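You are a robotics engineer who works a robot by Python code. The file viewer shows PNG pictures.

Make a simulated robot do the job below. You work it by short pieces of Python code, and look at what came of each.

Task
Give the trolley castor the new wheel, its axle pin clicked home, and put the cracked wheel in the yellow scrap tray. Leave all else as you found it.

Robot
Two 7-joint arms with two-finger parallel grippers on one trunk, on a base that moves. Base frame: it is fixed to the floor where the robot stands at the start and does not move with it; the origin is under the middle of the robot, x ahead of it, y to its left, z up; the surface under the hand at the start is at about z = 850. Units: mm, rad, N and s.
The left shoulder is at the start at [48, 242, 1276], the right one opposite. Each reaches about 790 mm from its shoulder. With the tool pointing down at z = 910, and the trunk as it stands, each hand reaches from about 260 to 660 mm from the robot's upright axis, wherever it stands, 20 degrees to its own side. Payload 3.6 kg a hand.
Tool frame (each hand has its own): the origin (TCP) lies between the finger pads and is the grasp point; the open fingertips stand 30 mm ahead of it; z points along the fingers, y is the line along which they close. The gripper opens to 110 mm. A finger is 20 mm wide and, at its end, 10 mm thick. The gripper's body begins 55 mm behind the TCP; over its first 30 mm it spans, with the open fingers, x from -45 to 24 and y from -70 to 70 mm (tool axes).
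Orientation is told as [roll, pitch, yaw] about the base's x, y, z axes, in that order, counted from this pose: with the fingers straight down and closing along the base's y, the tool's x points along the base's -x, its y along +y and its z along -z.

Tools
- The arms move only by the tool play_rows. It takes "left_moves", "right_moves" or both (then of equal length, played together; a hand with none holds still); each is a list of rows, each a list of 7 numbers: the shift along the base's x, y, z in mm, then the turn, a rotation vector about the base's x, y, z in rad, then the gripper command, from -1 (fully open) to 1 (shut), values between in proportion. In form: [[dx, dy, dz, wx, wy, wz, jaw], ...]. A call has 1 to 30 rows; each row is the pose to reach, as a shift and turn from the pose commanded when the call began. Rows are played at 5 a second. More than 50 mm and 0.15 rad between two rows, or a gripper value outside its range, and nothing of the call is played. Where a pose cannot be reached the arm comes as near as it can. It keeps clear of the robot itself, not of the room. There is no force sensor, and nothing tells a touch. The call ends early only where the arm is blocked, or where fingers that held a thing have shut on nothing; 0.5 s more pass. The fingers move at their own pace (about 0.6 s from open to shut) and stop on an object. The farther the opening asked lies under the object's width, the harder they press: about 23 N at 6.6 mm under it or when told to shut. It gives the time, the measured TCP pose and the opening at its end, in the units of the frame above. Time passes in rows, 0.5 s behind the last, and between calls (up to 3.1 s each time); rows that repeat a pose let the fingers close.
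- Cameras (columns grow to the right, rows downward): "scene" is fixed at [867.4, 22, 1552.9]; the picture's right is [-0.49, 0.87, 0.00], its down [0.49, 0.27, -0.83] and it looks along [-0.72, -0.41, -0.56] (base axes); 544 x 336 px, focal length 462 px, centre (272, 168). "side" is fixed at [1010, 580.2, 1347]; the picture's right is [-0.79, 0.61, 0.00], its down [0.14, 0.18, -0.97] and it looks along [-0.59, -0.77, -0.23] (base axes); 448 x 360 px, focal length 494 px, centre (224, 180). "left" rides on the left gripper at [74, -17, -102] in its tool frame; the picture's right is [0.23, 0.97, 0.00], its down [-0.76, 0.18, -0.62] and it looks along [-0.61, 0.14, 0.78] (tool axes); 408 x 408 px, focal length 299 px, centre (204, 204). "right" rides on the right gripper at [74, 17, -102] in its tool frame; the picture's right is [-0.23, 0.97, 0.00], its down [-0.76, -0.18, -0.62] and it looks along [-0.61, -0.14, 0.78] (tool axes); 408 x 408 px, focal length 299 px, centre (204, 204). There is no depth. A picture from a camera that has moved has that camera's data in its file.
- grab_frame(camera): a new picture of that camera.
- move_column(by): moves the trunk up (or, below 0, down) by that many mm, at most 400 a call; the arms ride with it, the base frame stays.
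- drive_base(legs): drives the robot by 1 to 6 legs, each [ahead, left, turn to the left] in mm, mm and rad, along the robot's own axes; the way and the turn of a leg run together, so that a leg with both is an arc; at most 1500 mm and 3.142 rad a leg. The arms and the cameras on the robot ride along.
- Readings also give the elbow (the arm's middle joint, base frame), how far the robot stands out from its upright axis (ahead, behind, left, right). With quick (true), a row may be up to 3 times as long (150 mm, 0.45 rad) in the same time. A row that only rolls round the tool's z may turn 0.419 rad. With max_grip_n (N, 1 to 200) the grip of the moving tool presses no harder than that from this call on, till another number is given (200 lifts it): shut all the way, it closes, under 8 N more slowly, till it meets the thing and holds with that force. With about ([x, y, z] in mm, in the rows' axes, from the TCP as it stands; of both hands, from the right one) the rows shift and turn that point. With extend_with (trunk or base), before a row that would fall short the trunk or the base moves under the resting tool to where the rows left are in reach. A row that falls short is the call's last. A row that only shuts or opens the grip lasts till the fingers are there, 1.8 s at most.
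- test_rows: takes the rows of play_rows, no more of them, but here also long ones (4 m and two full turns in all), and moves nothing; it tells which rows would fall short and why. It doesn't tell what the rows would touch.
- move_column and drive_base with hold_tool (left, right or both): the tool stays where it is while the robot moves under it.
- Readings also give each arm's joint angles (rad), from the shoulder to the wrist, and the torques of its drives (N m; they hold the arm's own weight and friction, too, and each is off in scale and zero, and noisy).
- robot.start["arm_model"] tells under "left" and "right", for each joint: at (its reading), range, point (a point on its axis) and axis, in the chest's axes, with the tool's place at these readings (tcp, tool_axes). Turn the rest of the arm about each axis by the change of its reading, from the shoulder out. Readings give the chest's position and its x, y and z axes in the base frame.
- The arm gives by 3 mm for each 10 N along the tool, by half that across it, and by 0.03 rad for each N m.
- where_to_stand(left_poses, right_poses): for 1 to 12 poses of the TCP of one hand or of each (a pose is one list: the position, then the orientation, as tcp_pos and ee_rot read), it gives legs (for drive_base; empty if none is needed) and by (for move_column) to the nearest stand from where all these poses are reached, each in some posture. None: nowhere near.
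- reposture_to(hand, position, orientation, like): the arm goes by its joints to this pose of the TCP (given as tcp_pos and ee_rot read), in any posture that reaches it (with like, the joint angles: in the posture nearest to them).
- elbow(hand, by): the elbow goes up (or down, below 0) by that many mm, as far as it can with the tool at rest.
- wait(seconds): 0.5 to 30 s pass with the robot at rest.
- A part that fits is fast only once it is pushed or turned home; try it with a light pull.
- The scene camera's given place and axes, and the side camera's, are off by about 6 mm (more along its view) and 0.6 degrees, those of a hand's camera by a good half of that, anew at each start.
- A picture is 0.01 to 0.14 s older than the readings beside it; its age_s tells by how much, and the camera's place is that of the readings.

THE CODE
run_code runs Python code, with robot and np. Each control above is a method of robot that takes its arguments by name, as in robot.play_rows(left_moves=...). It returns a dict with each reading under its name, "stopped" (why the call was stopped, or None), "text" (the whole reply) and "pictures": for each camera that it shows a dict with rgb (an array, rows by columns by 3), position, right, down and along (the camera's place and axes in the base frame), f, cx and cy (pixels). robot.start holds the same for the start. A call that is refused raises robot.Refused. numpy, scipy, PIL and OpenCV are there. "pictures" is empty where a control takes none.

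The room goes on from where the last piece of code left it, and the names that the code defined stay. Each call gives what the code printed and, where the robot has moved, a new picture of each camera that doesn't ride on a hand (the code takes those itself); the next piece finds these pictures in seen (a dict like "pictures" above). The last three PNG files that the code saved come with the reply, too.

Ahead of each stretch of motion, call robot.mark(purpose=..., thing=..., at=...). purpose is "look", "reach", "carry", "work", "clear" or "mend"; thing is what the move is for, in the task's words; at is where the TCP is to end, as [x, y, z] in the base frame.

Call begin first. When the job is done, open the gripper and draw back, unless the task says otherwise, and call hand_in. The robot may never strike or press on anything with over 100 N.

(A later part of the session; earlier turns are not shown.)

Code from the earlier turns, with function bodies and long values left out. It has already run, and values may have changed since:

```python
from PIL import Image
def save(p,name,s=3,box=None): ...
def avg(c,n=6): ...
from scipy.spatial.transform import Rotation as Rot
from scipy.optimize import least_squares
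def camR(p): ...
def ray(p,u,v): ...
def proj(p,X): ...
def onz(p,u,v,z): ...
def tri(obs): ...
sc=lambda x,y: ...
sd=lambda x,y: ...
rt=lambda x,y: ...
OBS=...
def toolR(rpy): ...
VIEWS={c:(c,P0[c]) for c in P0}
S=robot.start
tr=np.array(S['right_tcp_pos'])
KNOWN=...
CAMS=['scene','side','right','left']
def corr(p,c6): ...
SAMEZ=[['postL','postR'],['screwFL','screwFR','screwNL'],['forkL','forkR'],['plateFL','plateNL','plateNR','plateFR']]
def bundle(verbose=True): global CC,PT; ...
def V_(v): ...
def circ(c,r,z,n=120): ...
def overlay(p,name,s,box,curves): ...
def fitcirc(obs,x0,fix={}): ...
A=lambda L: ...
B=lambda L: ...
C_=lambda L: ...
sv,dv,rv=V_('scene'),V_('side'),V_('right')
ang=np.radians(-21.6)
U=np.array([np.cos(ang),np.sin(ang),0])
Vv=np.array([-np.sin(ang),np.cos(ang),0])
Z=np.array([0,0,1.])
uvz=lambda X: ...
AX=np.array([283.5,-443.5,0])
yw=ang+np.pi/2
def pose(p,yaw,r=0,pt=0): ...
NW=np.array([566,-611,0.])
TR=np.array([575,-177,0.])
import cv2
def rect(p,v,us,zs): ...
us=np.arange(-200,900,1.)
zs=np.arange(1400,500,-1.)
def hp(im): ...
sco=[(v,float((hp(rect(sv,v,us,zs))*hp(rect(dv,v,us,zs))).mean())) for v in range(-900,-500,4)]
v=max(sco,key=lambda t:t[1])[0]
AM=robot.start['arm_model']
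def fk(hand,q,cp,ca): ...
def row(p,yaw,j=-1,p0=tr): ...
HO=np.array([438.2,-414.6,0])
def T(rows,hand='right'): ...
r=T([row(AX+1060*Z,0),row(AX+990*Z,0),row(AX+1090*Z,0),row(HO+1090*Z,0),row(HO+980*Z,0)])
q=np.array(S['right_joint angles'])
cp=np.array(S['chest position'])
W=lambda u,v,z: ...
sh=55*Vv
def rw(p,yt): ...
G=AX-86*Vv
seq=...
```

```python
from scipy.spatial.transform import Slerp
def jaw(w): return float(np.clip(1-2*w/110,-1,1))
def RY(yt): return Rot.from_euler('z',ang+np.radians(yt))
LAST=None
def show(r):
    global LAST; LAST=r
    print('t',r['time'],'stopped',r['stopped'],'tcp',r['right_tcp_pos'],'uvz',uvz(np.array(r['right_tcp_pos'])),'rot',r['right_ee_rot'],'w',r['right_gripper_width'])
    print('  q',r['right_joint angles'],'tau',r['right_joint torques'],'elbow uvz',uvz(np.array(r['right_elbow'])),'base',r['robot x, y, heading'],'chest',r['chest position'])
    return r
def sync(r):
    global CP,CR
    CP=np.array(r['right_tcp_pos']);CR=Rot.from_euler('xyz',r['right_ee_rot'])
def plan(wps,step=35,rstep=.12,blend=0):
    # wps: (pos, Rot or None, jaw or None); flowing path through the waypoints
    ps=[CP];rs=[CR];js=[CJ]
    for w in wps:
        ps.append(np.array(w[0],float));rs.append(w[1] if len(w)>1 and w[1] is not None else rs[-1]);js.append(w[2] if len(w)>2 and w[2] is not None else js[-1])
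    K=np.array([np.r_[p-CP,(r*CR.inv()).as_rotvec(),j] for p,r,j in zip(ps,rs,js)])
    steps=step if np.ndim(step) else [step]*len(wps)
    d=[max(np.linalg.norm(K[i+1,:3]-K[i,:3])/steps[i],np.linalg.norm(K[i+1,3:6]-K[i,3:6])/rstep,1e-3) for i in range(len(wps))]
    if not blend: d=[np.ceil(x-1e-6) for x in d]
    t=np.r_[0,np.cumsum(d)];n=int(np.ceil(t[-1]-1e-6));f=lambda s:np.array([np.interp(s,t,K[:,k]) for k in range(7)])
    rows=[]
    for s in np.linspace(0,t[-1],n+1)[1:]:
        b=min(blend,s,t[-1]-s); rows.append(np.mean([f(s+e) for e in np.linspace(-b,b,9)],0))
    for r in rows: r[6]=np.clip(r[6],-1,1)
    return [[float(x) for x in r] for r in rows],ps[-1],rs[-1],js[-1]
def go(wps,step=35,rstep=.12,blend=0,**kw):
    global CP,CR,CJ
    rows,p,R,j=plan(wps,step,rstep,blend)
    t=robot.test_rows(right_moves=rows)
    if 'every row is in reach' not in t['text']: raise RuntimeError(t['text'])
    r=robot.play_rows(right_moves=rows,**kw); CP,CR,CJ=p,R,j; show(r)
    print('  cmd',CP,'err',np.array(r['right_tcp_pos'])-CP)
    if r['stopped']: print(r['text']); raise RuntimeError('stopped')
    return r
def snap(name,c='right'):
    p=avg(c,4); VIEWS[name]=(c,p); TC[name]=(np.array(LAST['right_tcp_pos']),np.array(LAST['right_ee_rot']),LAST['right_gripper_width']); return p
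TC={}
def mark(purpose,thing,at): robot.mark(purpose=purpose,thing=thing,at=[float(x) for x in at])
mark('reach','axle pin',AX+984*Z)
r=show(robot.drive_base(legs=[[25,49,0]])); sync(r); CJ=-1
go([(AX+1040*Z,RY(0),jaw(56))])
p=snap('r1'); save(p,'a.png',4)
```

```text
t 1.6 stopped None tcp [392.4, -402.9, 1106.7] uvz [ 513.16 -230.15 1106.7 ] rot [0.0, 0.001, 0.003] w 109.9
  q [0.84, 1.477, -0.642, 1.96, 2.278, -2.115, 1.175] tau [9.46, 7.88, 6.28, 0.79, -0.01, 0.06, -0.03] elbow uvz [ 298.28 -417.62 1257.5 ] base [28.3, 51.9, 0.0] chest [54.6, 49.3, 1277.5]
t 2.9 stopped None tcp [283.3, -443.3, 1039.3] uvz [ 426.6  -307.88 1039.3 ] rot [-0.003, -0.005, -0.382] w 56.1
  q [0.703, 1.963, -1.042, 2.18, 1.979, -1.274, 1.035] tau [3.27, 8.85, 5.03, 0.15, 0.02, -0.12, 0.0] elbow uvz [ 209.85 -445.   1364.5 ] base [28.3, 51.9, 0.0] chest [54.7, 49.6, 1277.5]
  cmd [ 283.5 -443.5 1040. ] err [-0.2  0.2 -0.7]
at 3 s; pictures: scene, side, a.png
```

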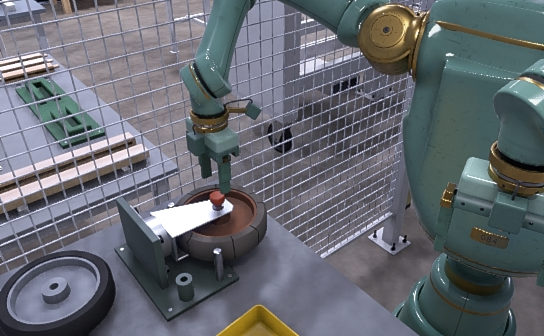

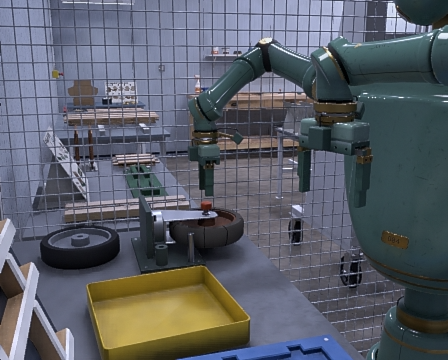

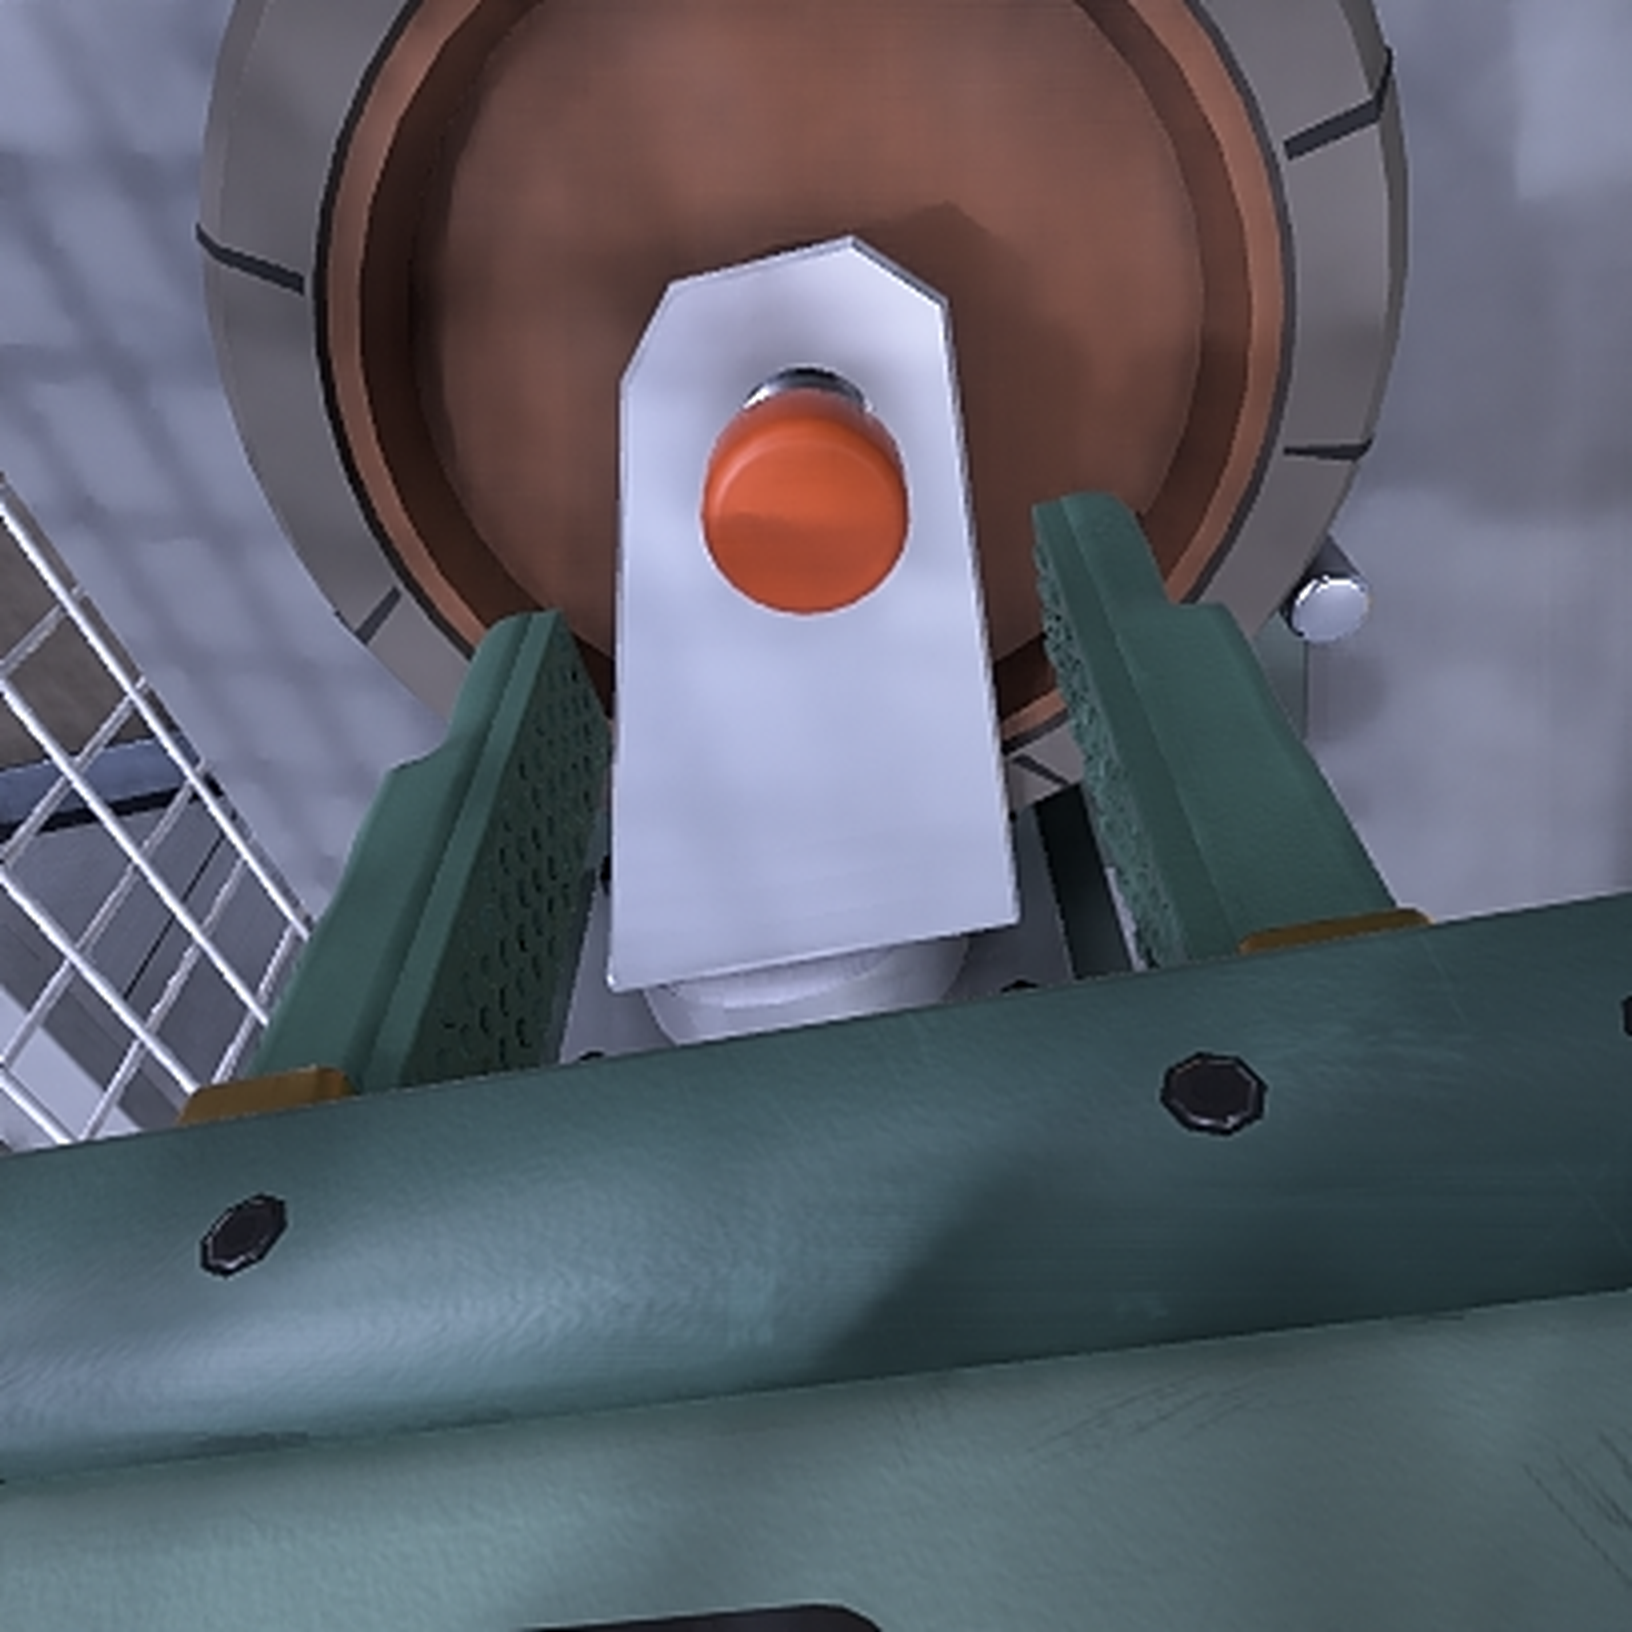

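```python
h=lambda v,x,y,s=4:(v,(x/s,y/s))
OBS['pin'].append(h('r1',805,520)); OBS['postL'].append(h('r1',1331,609)); OBS['forkL'].append(h('r1',1018,922)); OBS['forkR']=[o for o in OBS['forkR'] if o[0]!='side']+[h('r1',608,993)]
OBS['crack1']=[rt(1337,38),h('r1',1285,452),sc(1051,532)]
OBS['crack2']=[rt(378,88),h('r1',398,592)]
OBS['crack3']=[rt(933,362),h('r1',1017,758),sc(735,507)]
OBS['crack4']=[h('r1',1287,152),sc(1200,441)]
OBS['crack5']=[h('r1',304,285),sc(742,198)]
SAMEZ.append(['crack1','crack2','crack3','crack4','crack5'])
TC['right']=(tr,np.array(S['right_ee_rot']),109.9)
FING=[('right',1,-1,rt(345,817)[1]),('right',1,1,rt(1491,568)[1]),('right',-1,-1,rt(425,965)[1]),('right',-1,1,rt(1491,752)[1]),('r1',1,-1,(557/4,611/4)),('r1',1,1,(1032/4,507/4))]
def bundle(verbose=True):
    global CC,PT,DV
    keys=[k for k in OBS if len(OBS[k])>1]
    X0=[tri([(VIEWS[v][1],np.array(uv)) for v,uv in OBS[k]])[0] for k in keys]
    hv=sorted({v for k in keys for v,_ in OBS[k] if VIEWS[v][0]=='right'});n0=27+6*len(hv);m=np.array([1,1,1,.001,.001,.001])
    def res(x):
        C={c:x[6*i:6*i+6]*m for i,c in enumerate(CAMS)}
        V={v:corr(p,C[c]) for v,(c,p) in VIEWS.items()}; r=[]
        for v,sx,sy,uv in FING:
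            t,e,w=TC[v]; r+=list((proj(V[v],t+toolR(e)@[sx*(10+x[24]),sy*(w/2+x[25]),30+x[26]])-uv)/.7)
        r+=list(x[24:27]/.7)
        for i,v in enumerate(hv):
            d=x[27+6*i:33+6*i];V[v]=corr(V[v],d*m);r+=list(d/[.25,.25,.25,1,1,1])
        X=dict(zip(keys,x[n0:].reshape(-1,3)))
        for k in keys:
            for v,uv in OBS[k]: r+=list((proj(V[v],X[k])-uv)/0.4)
        for v,Xk,uv,s in KNOWN: r+=list((proj(V[v],Xk)-uv)/s)
        for c in CAMS:
            s=1 if c in('scene','side') else .55
            r+=list(C[c]/(np.array([4,4,7,.007,.007,.007])*s))
        for g in SAMEZ:
            for k in g[1:]: r.append((X[k][2]-X[g[0]][2])/.3)
        return np.array(r)
    o=least_squares(res,np.r_[np.zeros(n0),np.ravel(X0)],loss='soft_l1',f_scale=1.5)
    CC={c:o.x[6*i:6*i+6]*m for i,c in enumerate(CAMS)}
    PT=dict(zip(keys,o.x[n0:].reshape(-1,3)))
    if verbose:
        print('cost',o.cost,len(o.fun)); print(o.x[:18].reshape(3,6),o.x[24:27]);print(hv,o.x[27:n0].reshape(-1,6))
        for k in keys: print(k,PT[k],uvz(PT[k]),np.ravel([proj(V_(v),PT[k])-uv for v,uv in OBS[k]]).round(1))
bundle()
v1=V_('r1')
for uv in [(667,284),(852,235),(948,298),(620,383)]: print(uvz(onz(v1,uv[0]/4,uv[1]/4,PT['forkL'][2]-.7)))
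c=PT['pin']
overlay(v1,'a.png',5,(30,0,370,260),[circ(c,14.5,c[2]-1.5),circ(c,14.5,964),circ(c,10,948,50),circ(c,79,939),circ(c,72,936),circ(c,70,923),circ(c,100,930)])
```

```text
cost 422.9130346181473 190
[[-1.84  5.04  6.96 -5.41 -8.72  5.  ]
 [-0.24  1.79  0.94 -4.22  1.36  1.45]
 [ 1.04  1.13  3.67  3.67 -3.59 -1.52]] [-0.78  0.47  0.41]
['r1', 'right'] [[ 0.22 -0.21  0.1   0.81  1.62 -1.1 ]
 [-0.15  0.09 -0.11 -0.22 -1.27  0.53]]
pin [ 281.86 -444.14  980.78] [ 425.57 -309.19  980.78] [ 0.2  0.   0.   0.1  0.8 -0.5]
postL [ 372.19 -384.99  932.69] [ 487.77 -220.94  932.69] [-0.  -0.1 -0.7 -0.3 -0.3  0.2  0.7 -0.7]
postR [ 306.74 -551.03  932.76] [ 488.04 -399.42  932.76] [-0.   0.4 -0.7 -0.1]
holder [ 437.72 -415.93  903.34] [ 560.1  -225.58  903.34] [-0.1 -0.1  0.1  0.2 -0.4  0.2]
screwFL [ 478.39 -421.84  859.03] [ 600.08 -216.11  859.03] [-0.1 -0.1  0.2  0.2 -0.4  0.2]
screwFR [ 406.3  -613.14  859.02] [ 603.48 -420.51  859.02] [-0.   0.1  0.  -0.2]
screwNL [ 357.04 -373.02  859.06] [ 469.29 -215.39  859.06] [-0.1 -0.1  0.1  0.2]
forkL [ 396.52 -469.1   948.3 ] [ 541.37 -290.18  948.3 ] [ 0.  -0.1  0.2 -0.6 -0.4  0.2  0.7 -0.5]
forkR [ 362.25 -556.73  948.43] [ 541.76 -384.28  948.43] [-0.1  0.2 -0.8  0.1  1.  -0.8]
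plateFL [ 450.19 -463.28  982.7 ] [ 589.12 -265.03  982.7 ] [ 0.1 -0.1 -0.   0.1 -0.5  0.2]
plateNL [ 438.49 -459.    982.58] [ 576.66 -265.35  982.58] [ 0.1 -0.3  0.4  0.1 -0.6  0.5]
plateNR [ 380.83 -606.24  982.81] [ 577.25 -423.47  982.81] [-0.3  0.3 -0.7 -0.2]
plateFR [ 392.21 -612.26  982.74] [ 590.05 -424.88  982.74] [-0.4 -0.2 -0.6 -0.1]
baseFL [ 497.05 -412.66  856.78] [ 614.06 -200.71  856.78] [ 0.   0.1 -0.1 -0.2 -0.5  0.1]
hub [ 565.67 -612.07  902.02] [ 751.26 -360.85  902.02] [ 0.2 -0.  -0.1  0.1 -0.6  0.2]
trayNR [ 419.29 -267.82  899.3 ] [488.44 -94.66 899.3 ] [ 0.  -0.  -0.1  0. ]
crack1 [ 332.75 -381.05  939.93] [ 449.66 -231.79  939.93] [-0.5  0.7  0.8 -1.7 -0.8 -0.4]
crack2 [ 304.96 -522.93  939.73] [ 476.05 -373.95  939.73] [-1.  -1.4 39.6 34.4]
crack3 [ 363.38 -449.79  940.07] [ 503.44 -284.43  940.07] [-0.6  0.3  0.6 -0.8  0.3  0.4]
crack4 [ 290.16 -364.26  940.08] [ 403.88 -231.86  940.08] [ 0.7 -0.9 -0.3  0.8]
crack5 [ 220.12 -497.05  939.78] [ 387.64 -381.11  939.78] [ 0.8 -0.1 22.5 -6.6]
[ 398.9  -324.85  947.6 ]
[ 398.73 -296.34  947.6 ]
[ 410.68 -284.11  947.6 ]
[ 411.27 -336.64  947.6 ]
at 3 s; pictures: a.png
```

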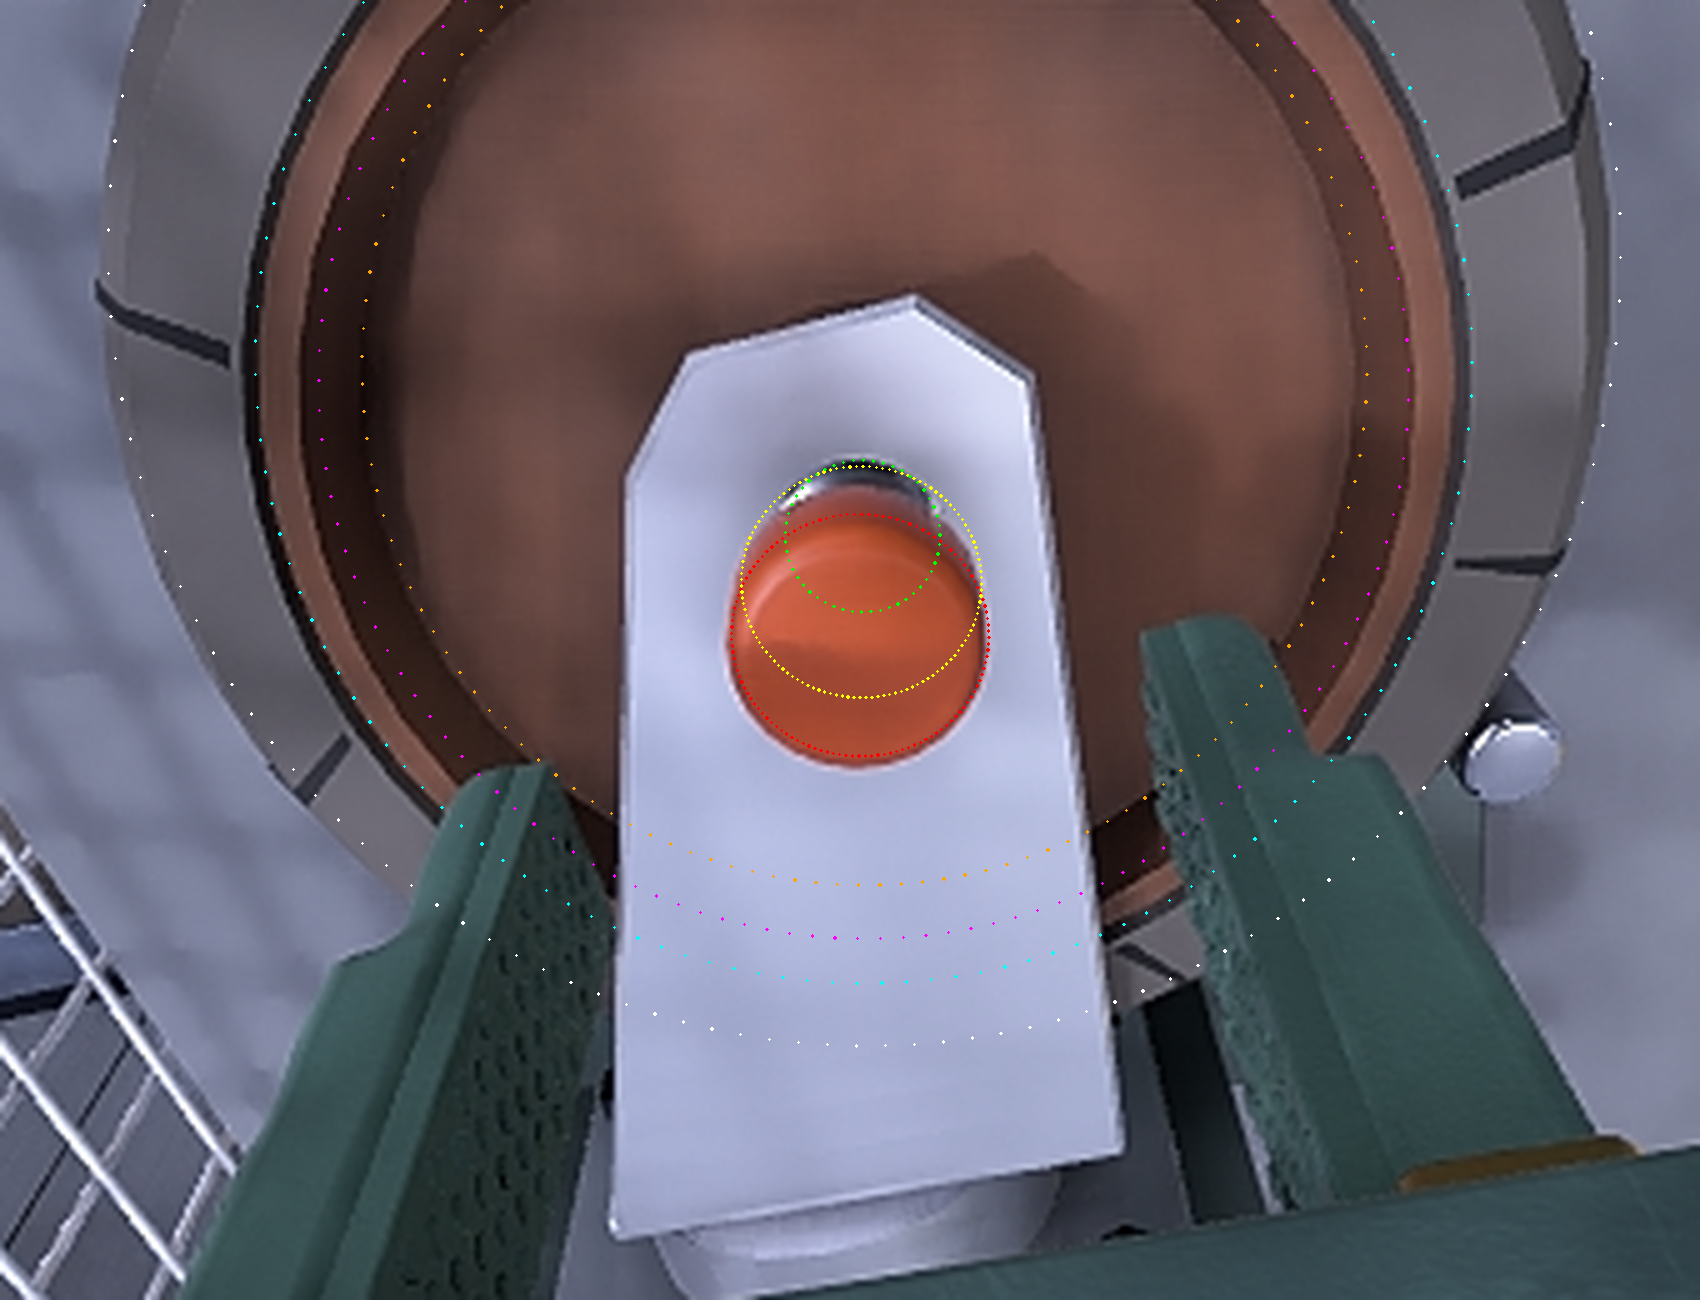

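```python
del OBS['crack2'],OBS['crack5']; SAMEZ[-1]=['crack1','crack3','crack4']
def bundle(verbose=True,odo=2.):
    global CC,PT,DV
    keys=[k for k in OBS if len(OBS[k])>1]
    X0=[tri([(VIEWS[v][1],np.array(uv)) for v,uv in OBS[k]])[0] for k in keys]
    hv=sorted({v for k in keys for v,_ in OBS[k] if VIEWS[v][0]=='right'});n0=30+6*len(hv);m=np.array([1,1,1,.001,.001,.001])
    def res(x):
        C={c:x[6*i:6*i+6]*m for i,c in enumerate(CAMS)}
        V={v:corr(p,C[c]) for v,(c,p) in VIEWS.items()}; r=[]
        for v,sx,sy,uv in FING:
            t,e,w=TC[v]; r+=list((proj(V[v],t+toolR(e)@[sx*(10+x[24]),sy*(w/2+x[25]),30+x[26]])-uv)/.7)
        r+=list(x[24:27]/.7)
        Ro=Rot.from_euler('z',x[29]*.001).as_matrix();to=np.r_[x[27:29],0];r+=list(x[27:30]/odo)
        q=V['right'];q['position']=Ro@q['position']+to
        for a in('right','down','along'):q[a]=Ro@q[a]
        for i,v in enumerate(hv):
            d=x[30+6*i:36+6*i];V[v]=corr(V[v],d*m);r+=list(d/[.25,.25,.25,1,1,1])
        X=dict(zip(keys,x[n0:].reshape(-1,3)))
        for k in keys:
            for v,uv in OBS[k]: r+=list((proj(V[v],X[k])-uv)/0.4)
        for v,Xk,uv,s in KNOWN: r+=list((proj(V[v],Ro@Xk+to)-uv)/s)
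        for c in CAMS:
            s=1 if c in('scene','side') else .55
            r+=list(C[c]/(np.array([4,4,7,.007,.007,.007])*s))
        for g in SAMEZ:
            for k in g[1:]: r.append((X[k][2]-X[g[0]][2])/.3)
        res.V=V
        return np.array(r)
    o=least_squares(res,np.r_[np.zeros(n0),np.ravel(X0)],loss='soft_l1',f_scale=1.5);res(o.x)
    CC={c:o.x[6*i:6*i+6]*m for i,c in enumerate(CAMS)}
    PT=dict(zip(keys,o.x[n0:].reshape(-1,3)))
    if verbose:
        print('cost',o.cost,len(o.fun)); print(o.x[:18].reshape(3,6),o.x[24:30]);print(hv,o.x[30:n0].reshape(-1,6))
        for k in keys: print(k,PT[k],uvz(PT[k]),np.ravel([proj(res.V[v],PT[k])-uv for v,uv in OBS[k]]).round(1))
bundle()
v1=V_('r1')
for uv in [(667,284),(852,235),(948,298),(620,383)]: print(uvz(onz(v1,uv[0]/4,uv[1]/4,PT['forkL'][2]-.7)))
```

```text
cost 34.13787414044785 183
[[-2.44  2.91  8.21 -8.44 -9.52  5.84]
 [-1.22  0.65  2.13 -5.24  1.13  2.58]
 [ 0.6   1.    3.8   1.41 -1.44  1.66]] [-0.8   0.3   0.08  0.54 -1.26 -0.87]
['r1', 'right'] [[ 0.02 -0.09  0.07  0.48  0.28 -0.26]
 [ 0.01  0.08 -0.06 -0.27 -0.12  0.24]]
pin [ 282.34 -444.92  980.14] [ 426.3  -309.74  980.14] [ 0.4  0.   0.2  0.3 -0.1  0.1]
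postL [ 373.25 -385.74  932.58] [ 489.04 -221.25  932.58] [ 0.  -0.  -0.7 -0.2  0.3 -0.1 -0.1  0.1]
postR [ 307.61 -551.63  932.63] [ 489.08 -399.66  932.63] [ 0.1  0.3 -0.1 -0. ]
holder [ 438.81 -416.74  903.65] [ 561.41 -225.94  903.65] [-0.1 -0.1  0.1  0.1  0.   0. ]
screwFL [ 479.58 -422.56  859.46] [ 601.45 -216.34  859.46] [-0.1 -0.1  0.1  0.2  0.   0. ]
screwFR [ 407.7  -613.43  859.44] [ 604.89 -420.27  859.44] [ 0.   0.1 -0.  -0.2]
screwNL [ 358.5  -373.67  859.48] [ 470.88 -215.46  859.48] [-0.  -0.1  0.   0.1]
forkL [ 397.44 -470.12  948.08] [ 542.6  -290.79  948.08] [-0.  -0.   0.1 -0.5  0.1  0.1 -0.  -0. ]
forkR [ 362.9  -557.72  948.17] [ 542.73 -384.97  948.17] [-0.1  0.1 -0.5  0.   0.5 -0.3]
plateFL [ 451.02 -464.39  982.68] [ 590.3  -265.75  982.68] [-0.1 -0.1 -0.1  0.1  0.  -0.1]
plateNL [ 439.3  -460.09  982.58] [ 577.82 -266.07  982.58] [ 0.  -0.2  0.4  0.1 -0.   0.2]
plateNR [ 381.33 -606.93  982.74] [ 577.98 -423.94  982.74] [-0.2  0.1  0.  -0.1]
plateFR [ 392.68 -612.95  982.68] [ 590.75 -425.35  982.68] [-0.3 -0.3  0.1 -0.1]
baseFL [ 498.24 -413.38  857.37] [ 615.42 -200.94  857.37] [ 0.   0.1 -0.2 -0.2  0.  -0.1]
hub [ 566.42 -612.95  902.23] [ 752.29 -361.39  902.23] [ 0.2 -0.  -0.1  0.2 -0.1  0.1]
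trayNR [ 420.2  -268.95  899.41] [489.7  -95.37 899.41] [ 0. -0. -0.  0.]
crack1 [ 333.56 -381.91  940.62] [ 450.73 -232.3   940.62] [ 0.1  0.2  0.  -0.3 -0.7 -0.7]
crack3 [ 364.   -450.58  940.59] [ 504.31 -284.94  940.59] [-0.1 -0.   0.   0.2  0.4  0.1]
crack4 [ 290.6  -364.88  940.72] [ 404.51 -232.28  940.72] [-0.1 -0.   0.   0.4]
[ 399.33 -324.76  947.38]
[ 399.22 -296.25  947.38]
[ 411.21 -284.02  947.38]
[ 411.7  -336.57  947.38]
at 3 s; pictures: none, as the robot has not moved
```

```python
AX=W(426.5,-310.2,0)
mark('reach','axle pin',AX+984*Z)
go([(AX+1005*Z,None,jaw(50)),(AX+984*Z,None,jaw(44))])
snap('r2')
go([(CP,None,1)])
p=snap('r3'); save(VIEWS['r2'][1],'a.png',3); save(p,'b.png',3)
```

```text
t 4.0 stopped None tcp [283.3, -443.8, 983.3] uvz [ 426.78 -308.35  983.3 ] rot [-0.002, -0.003, -0.382] w 44.4
  q [0.684, 1.857, -1.168, 2.128, 1.803, -1.161, 1.049] tau [5.08, 9.27, 4.76, 0.77, -0.09, 0.06, 0.02] elbow uvz [ 229.07 -445.46 1333.2 ] base [28.3, 51.9, 0.0] chest [54.5, 49.7, 1277.6]
  cmd [ 282.36 -445.42  984.  ] err [ 0.94  1.62 -0.7 ]
t 4.9 stopped None tcp [282.6, -444.5, 984.4] uvz [ 426.39 -309.25  984.4 ] rot [0.0, -0.001, -0.382] w 28.8
  q [0.684, 1.859, -1.168, 2.126, 1.806, -1.161, 1.047] tau [3.7, 9.45, 3.97, 0.08, -0.22, -0.54, 0.01] elbow uvz [ 229.07 -445.46 1333.2 ] base [28.3, 51.9, 0.0] chest [54.5, 50.5, 1278.6]
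  cmd [ 282.36 -445.42  984.  ] err [0.24 0.92 0.4 ]
at 5 s; pictures: scene, side, a.png, b.png
```

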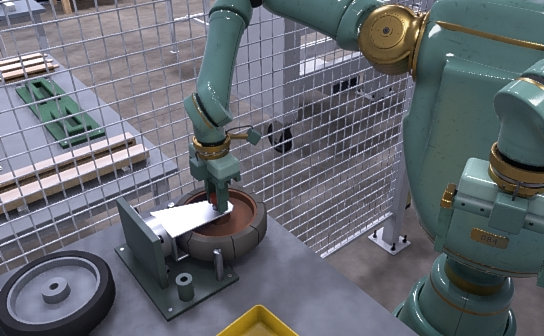

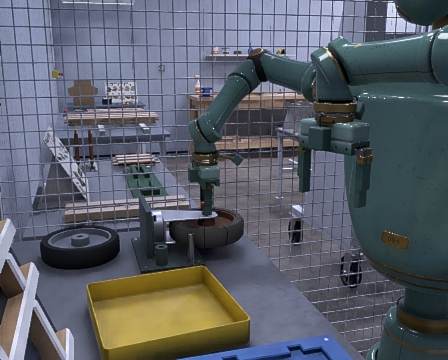

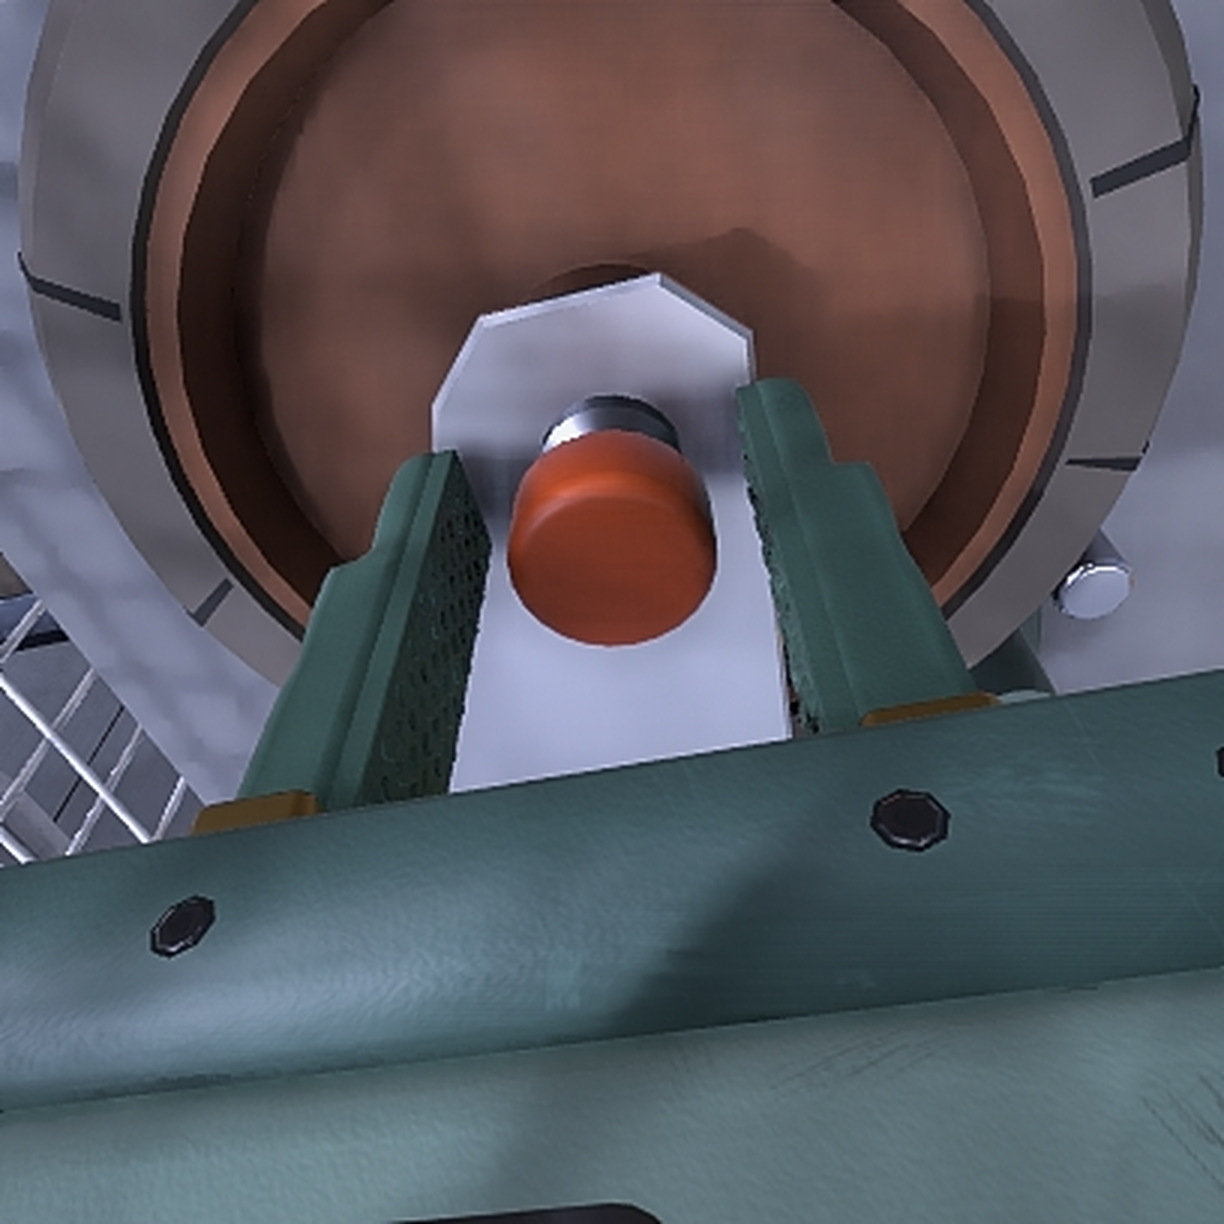

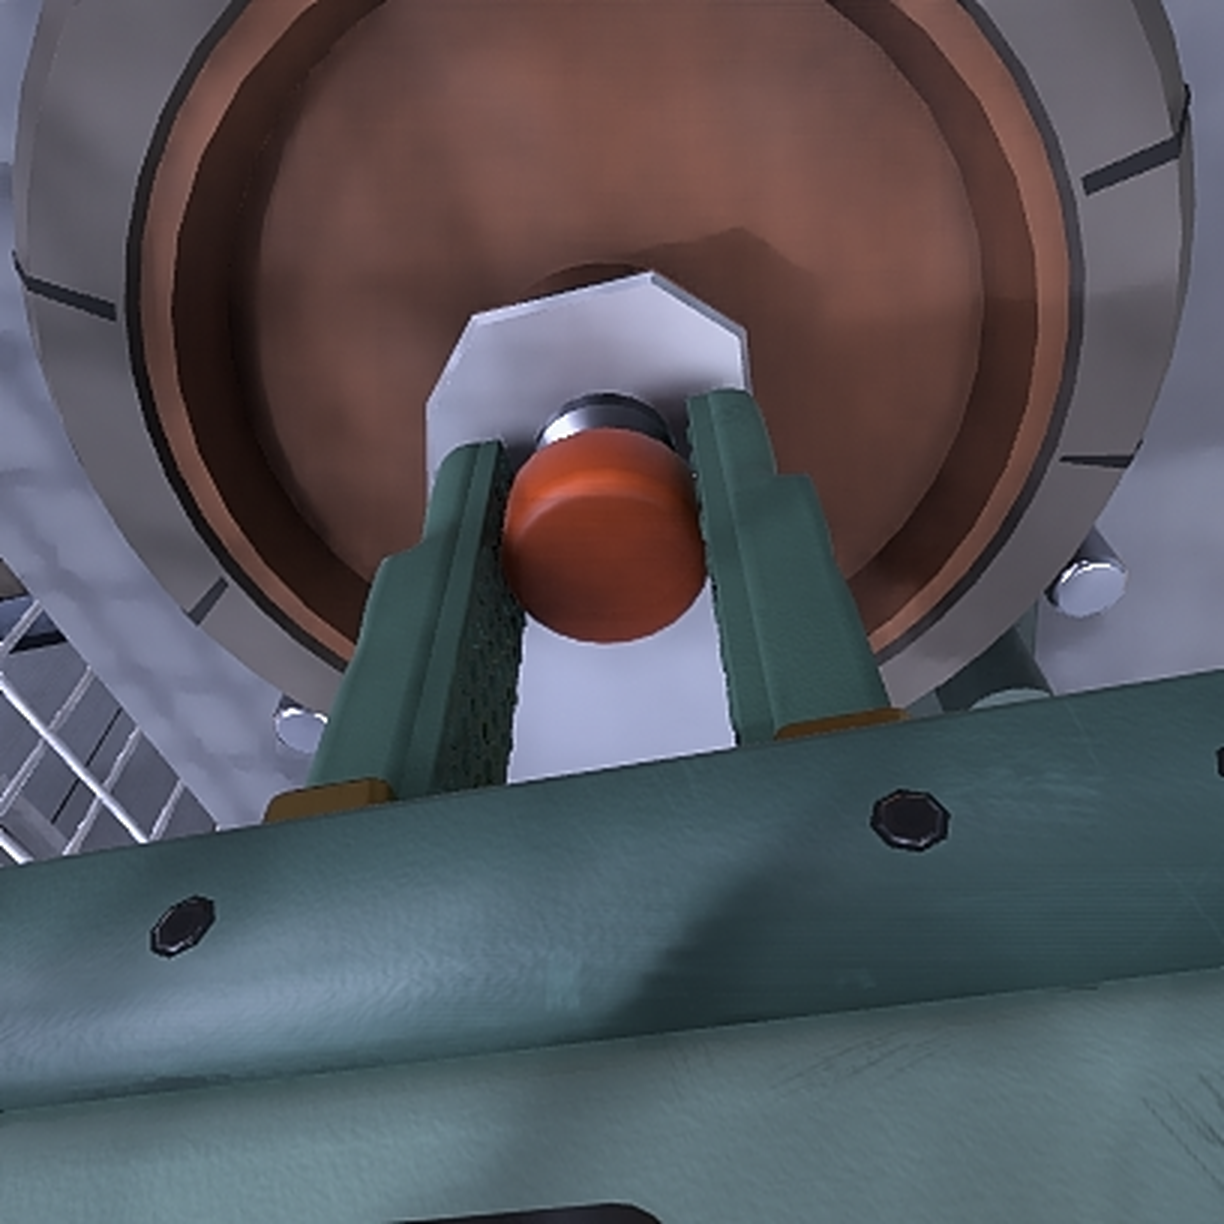

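```python
CMD={'r1':(np.array([283.5,-443.5,1040]),RY(0)),'r2':(CP.copy(),CR),'r3':(CP.copy(),CR)}
def snap(name,c='right'):
    p=avg(c,4); VIEWS[name]=(c,p); TC[name]=(np.array(LAST['right_tcp_pos']),np.array(LAST['right_ee_rot']),LAST['right_gripper_width']); CMD[name]=(CP.copy(),CR); return p
snap('sd3','side');snap('sc3','scene')
AX=AX+0.5*Vv
mark('work','axle pin',AX+1085*Z)
go([(AX+1000*Z,),(AX+1085*Z,)],step=[4,18])
p=snap('r4'); save(p,'a.png',3); save(snap('sd4','side'),'b.png',8,(140,130,270,270)); save(snap('sc4','scene'),'c.png',8,(150,110,280,250))
```

```text
t 7.4 stopped None tcp [283.6, -446.1, 1086.1] uvz [ 427.9  -310.37 1086.1 ] rot [0.0, -0.001, -0.382] w 28.8
  q [0.749, 2.03, -0.949, 2.185, 2.149, -1.407, 1.025] tau [2.96, 8.07, 5.15, -0.6, -0.09, 0.06, -0.02] elbow uvz [ 188.03 -445.03 1377.  ] base [28.3, 51.9, 0.0] chest [54.2, 50.1, 1278.4]
  cmd [ 282.54 -444.96 1085.  ] err [ 1.06 -1.14  1.1 ]
at 7 s; pictures: scene, side, a.png, b.png, c.png
```

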